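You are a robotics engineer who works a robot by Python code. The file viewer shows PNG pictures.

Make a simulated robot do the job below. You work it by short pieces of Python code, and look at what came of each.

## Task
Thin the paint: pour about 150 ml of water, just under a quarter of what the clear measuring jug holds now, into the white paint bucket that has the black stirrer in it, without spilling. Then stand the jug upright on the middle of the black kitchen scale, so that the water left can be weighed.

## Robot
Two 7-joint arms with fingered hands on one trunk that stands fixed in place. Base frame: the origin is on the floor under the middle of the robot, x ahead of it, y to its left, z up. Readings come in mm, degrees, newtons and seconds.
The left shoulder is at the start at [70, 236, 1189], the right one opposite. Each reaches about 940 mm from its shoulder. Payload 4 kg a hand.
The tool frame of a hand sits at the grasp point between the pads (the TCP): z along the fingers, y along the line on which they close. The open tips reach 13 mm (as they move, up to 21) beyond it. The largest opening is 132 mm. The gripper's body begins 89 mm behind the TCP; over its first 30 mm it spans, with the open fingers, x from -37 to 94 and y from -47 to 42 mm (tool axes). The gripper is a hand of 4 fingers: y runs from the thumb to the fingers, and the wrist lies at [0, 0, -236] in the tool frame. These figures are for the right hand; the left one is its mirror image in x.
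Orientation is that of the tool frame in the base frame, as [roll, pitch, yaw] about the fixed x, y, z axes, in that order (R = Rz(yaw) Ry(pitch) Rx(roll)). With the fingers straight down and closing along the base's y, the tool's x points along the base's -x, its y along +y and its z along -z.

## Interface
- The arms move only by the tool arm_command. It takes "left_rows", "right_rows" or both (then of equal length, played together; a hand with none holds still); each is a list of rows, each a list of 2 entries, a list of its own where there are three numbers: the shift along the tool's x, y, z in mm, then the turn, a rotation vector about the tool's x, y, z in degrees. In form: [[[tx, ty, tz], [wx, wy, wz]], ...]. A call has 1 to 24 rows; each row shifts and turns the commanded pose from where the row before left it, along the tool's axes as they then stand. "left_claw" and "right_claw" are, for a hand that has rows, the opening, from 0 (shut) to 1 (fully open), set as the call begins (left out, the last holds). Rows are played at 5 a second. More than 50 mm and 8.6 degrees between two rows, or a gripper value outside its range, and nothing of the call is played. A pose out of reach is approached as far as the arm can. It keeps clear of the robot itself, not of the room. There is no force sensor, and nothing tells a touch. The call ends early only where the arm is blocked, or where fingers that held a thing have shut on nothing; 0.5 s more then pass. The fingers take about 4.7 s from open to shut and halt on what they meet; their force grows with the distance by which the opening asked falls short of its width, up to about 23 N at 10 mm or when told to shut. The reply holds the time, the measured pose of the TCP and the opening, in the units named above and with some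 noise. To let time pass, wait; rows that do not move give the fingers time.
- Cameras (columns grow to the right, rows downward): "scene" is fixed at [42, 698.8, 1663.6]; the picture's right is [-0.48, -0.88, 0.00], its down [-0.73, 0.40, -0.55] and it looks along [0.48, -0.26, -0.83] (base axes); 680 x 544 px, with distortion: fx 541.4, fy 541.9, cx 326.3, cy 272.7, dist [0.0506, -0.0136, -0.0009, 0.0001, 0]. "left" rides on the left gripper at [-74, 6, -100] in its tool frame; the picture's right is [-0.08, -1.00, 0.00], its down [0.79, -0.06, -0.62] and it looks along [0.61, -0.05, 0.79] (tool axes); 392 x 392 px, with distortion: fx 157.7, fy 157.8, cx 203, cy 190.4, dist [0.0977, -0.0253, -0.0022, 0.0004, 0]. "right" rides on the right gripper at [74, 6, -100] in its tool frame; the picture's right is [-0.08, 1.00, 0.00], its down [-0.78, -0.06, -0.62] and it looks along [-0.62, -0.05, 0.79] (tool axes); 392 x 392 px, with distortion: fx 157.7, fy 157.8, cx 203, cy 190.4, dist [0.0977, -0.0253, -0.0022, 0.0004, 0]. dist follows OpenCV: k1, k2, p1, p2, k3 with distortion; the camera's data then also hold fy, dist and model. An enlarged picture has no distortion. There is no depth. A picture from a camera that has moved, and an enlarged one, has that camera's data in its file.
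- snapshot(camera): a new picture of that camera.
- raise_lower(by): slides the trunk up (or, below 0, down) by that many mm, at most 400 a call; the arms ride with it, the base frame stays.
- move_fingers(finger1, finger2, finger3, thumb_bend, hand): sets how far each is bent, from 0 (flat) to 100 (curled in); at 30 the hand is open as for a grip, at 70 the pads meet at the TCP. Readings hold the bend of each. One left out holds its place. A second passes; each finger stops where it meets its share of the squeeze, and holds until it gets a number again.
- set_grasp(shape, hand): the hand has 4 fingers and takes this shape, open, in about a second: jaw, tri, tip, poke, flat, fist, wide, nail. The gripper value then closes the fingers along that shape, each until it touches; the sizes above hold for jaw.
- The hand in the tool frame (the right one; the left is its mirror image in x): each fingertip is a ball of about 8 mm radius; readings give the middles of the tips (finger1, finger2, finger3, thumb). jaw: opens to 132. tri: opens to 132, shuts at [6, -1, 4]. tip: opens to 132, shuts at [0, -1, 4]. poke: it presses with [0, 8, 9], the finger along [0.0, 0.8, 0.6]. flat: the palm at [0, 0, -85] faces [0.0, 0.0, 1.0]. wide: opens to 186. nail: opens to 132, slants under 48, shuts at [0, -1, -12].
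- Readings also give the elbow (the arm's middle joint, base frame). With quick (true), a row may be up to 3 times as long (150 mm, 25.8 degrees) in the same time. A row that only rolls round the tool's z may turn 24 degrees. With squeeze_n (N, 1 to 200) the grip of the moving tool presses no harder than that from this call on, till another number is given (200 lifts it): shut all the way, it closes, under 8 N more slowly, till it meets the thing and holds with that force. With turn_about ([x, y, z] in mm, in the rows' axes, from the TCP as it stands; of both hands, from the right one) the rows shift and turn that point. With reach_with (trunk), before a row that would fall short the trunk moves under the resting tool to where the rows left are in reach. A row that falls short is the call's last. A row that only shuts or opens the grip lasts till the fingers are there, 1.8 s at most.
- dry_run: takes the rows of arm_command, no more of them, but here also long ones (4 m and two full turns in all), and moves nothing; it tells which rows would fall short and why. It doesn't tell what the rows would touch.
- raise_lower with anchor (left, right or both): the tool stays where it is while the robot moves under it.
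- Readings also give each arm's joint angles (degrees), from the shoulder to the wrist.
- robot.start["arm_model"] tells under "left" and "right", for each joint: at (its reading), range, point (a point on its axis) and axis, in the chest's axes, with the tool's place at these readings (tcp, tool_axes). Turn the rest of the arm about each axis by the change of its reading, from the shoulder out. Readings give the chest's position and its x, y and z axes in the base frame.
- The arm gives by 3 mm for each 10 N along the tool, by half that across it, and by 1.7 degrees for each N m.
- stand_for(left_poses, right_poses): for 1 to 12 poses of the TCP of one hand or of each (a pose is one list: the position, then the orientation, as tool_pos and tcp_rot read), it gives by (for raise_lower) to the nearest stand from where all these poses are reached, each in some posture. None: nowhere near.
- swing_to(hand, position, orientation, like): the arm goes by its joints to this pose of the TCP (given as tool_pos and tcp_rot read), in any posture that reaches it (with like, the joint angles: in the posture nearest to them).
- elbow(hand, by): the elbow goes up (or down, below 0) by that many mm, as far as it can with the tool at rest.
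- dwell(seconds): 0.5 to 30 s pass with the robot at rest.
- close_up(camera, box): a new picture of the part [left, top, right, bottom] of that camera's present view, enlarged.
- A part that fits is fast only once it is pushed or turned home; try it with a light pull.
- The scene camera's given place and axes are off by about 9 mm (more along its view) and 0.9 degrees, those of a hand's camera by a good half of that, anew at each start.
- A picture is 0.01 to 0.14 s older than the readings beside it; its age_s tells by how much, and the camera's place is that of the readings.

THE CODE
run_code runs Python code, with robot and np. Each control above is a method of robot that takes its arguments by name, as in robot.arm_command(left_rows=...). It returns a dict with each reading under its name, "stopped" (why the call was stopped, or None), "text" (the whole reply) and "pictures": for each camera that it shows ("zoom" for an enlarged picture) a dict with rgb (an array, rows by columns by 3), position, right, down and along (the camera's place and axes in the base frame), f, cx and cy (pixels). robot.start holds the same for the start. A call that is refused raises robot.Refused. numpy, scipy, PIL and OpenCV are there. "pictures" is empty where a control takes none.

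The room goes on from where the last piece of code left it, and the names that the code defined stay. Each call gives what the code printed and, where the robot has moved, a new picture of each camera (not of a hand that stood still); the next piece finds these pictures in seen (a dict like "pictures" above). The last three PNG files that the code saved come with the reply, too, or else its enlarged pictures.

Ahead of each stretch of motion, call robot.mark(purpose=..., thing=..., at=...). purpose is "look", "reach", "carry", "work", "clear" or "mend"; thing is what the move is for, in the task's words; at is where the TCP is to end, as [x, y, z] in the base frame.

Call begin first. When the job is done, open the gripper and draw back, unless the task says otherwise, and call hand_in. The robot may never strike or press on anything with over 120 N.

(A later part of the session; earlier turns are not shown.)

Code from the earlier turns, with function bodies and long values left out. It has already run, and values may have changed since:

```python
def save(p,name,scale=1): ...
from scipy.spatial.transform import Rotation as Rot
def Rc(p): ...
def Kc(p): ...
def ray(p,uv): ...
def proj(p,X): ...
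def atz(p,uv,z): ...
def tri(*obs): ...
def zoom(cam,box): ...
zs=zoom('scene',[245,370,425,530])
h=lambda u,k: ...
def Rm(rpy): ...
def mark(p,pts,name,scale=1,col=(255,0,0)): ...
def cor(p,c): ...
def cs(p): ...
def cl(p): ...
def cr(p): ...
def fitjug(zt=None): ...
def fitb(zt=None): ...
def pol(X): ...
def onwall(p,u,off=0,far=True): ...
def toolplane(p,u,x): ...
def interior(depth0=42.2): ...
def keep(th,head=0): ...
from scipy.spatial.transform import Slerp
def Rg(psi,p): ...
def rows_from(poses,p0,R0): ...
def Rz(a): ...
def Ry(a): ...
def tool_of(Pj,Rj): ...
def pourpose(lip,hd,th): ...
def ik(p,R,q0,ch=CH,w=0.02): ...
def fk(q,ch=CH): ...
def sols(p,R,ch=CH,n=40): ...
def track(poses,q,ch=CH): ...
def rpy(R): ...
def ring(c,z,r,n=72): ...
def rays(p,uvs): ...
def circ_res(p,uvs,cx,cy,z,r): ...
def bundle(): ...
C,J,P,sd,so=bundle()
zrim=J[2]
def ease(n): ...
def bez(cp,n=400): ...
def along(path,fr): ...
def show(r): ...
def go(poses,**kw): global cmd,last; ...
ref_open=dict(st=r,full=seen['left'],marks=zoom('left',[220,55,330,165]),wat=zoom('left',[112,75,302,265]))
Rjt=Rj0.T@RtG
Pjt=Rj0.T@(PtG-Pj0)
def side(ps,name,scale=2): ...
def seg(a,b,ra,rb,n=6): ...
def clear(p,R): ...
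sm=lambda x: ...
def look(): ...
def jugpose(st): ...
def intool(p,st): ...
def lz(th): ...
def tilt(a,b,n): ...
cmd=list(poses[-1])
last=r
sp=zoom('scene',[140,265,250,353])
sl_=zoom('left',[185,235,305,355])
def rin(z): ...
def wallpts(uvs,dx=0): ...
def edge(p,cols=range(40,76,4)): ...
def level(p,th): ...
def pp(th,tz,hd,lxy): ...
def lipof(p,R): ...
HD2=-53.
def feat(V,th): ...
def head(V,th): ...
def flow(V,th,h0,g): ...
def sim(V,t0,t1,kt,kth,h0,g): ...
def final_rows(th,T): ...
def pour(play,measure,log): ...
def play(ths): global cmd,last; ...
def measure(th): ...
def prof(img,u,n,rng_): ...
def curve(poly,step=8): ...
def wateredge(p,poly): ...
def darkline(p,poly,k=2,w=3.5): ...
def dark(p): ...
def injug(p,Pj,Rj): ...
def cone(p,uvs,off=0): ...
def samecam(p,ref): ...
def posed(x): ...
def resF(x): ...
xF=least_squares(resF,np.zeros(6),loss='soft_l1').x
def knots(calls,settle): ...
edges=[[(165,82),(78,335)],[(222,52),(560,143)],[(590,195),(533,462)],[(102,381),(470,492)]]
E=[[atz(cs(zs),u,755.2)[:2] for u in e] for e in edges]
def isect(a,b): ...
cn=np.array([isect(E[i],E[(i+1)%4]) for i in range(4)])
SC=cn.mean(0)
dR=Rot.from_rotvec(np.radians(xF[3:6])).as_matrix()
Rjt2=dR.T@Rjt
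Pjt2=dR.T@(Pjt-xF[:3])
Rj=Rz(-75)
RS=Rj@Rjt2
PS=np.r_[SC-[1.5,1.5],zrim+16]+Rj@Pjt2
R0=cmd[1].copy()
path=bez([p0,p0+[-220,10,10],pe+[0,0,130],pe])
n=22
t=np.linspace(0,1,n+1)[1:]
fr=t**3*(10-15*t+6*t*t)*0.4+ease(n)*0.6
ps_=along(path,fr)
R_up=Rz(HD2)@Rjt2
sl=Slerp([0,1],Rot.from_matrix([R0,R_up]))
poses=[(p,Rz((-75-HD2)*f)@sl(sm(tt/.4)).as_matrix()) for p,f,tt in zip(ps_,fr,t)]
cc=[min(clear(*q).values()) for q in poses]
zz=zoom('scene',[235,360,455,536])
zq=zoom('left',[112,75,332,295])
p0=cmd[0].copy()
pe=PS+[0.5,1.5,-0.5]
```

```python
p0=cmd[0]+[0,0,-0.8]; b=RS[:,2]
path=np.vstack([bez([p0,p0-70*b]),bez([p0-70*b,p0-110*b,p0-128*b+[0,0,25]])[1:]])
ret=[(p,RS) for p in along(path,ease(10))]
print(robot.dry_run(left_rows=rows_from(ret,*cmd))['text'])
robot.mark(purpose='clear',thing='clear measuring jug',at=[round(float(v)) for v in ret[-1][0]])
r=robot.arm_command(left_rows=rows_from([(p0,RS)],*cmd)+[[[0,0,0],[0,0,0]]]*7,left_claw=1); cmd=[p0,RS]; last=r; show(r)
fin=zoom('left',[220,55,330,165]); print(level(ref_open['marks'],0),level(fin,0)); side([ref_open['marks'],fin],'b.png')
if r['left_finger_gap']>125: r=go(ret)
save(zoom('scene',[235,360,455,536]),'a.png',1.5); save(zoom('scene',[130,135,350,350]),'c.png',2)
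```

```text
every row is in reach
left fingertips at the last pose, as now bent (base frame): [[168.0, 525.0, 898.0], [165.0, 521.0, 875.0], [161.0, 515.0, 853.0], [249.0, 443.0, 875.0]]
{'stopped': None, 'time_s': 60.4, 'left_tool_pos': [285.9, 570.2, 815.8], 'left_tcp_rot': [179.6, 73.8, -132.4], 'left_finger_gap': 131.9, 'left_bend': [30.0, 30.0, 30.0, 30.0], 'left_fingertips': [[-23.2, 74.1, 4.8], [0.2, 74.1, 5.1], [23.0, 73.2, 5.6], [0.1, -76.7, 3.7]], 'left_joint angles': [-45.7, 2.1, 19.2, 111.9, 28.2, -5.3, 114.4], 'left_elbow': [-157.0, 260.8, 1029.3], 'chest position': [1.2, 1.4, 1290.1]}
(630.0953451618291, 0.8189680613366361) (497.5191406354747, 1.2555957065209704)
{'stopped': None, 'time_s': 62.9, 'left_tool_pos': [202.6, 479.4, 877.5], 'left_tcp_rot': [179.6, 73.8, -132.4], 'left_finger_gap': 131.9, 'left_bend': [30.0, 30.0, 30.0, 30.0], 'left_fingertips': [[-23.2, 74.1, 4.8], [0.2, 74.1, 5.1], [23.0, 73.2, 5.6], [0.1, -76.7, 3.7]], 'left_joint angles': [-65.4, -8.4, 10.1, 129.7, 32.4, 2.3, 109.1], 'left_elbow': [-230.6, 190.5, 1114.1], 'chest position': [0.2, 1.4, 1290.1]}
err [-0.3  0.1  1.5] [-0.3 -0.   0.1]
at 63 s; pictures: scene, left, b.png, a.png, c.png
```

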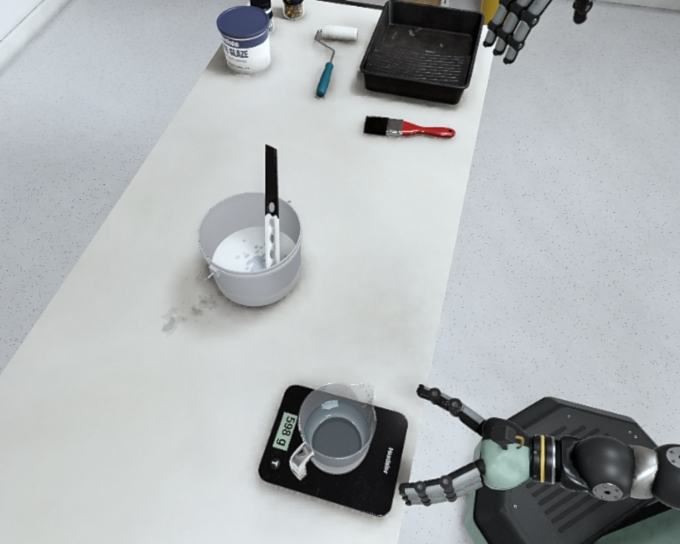

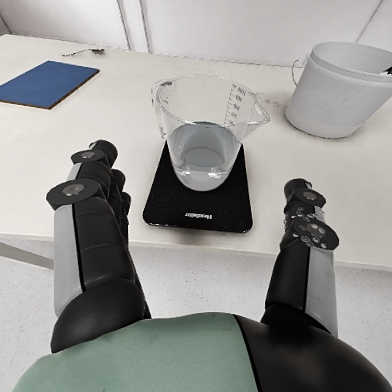

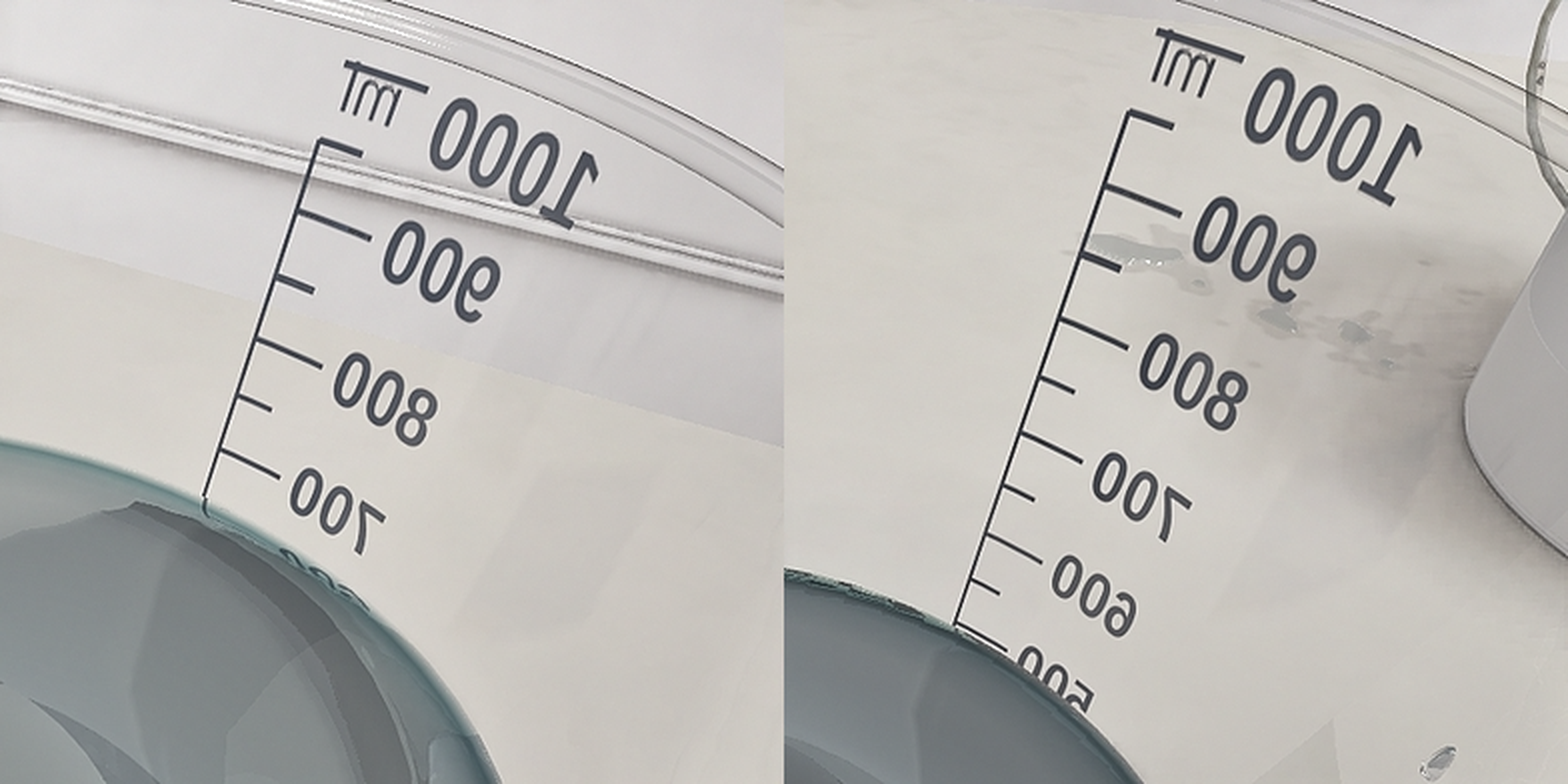

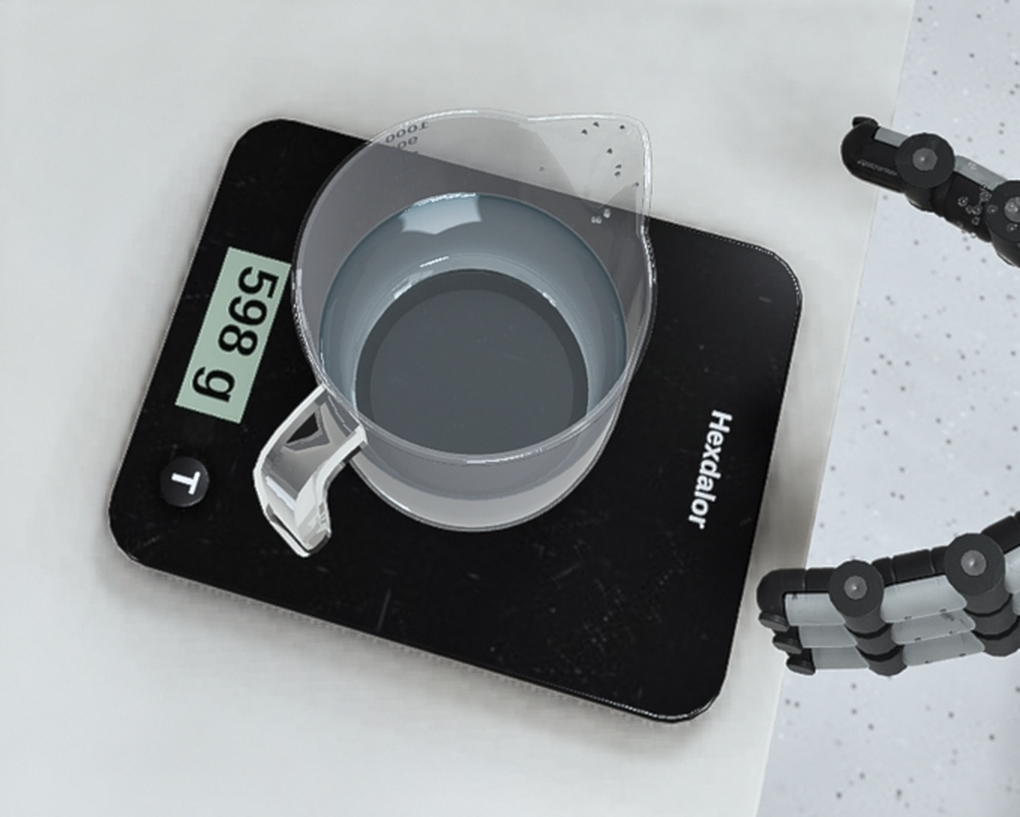

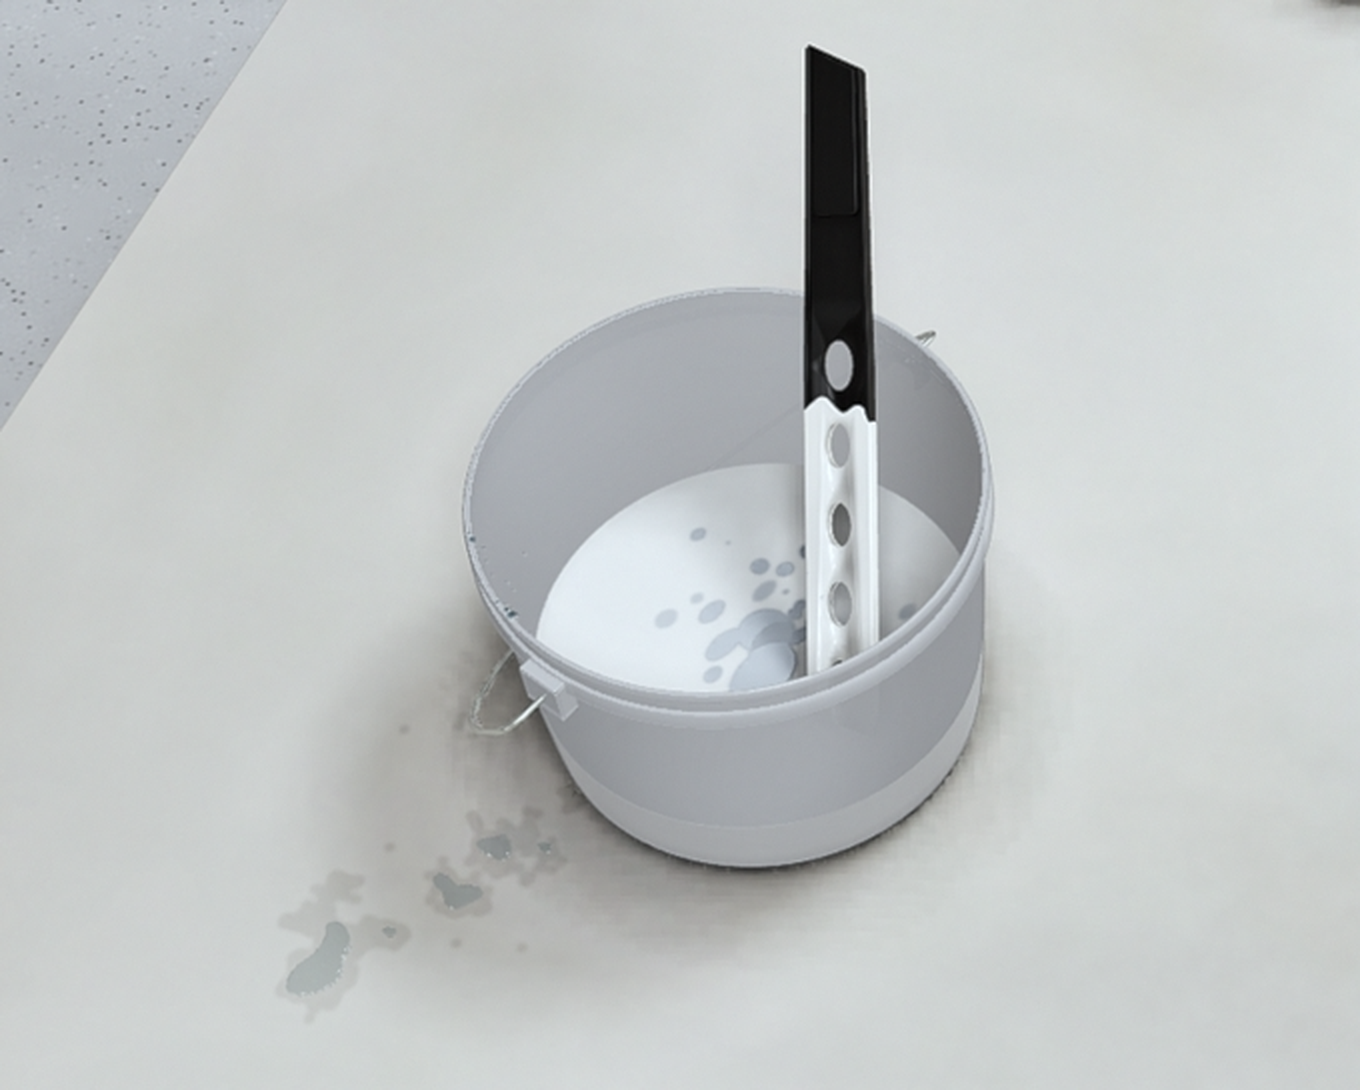

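Request:
hand_in()

```text
Handed in.
```

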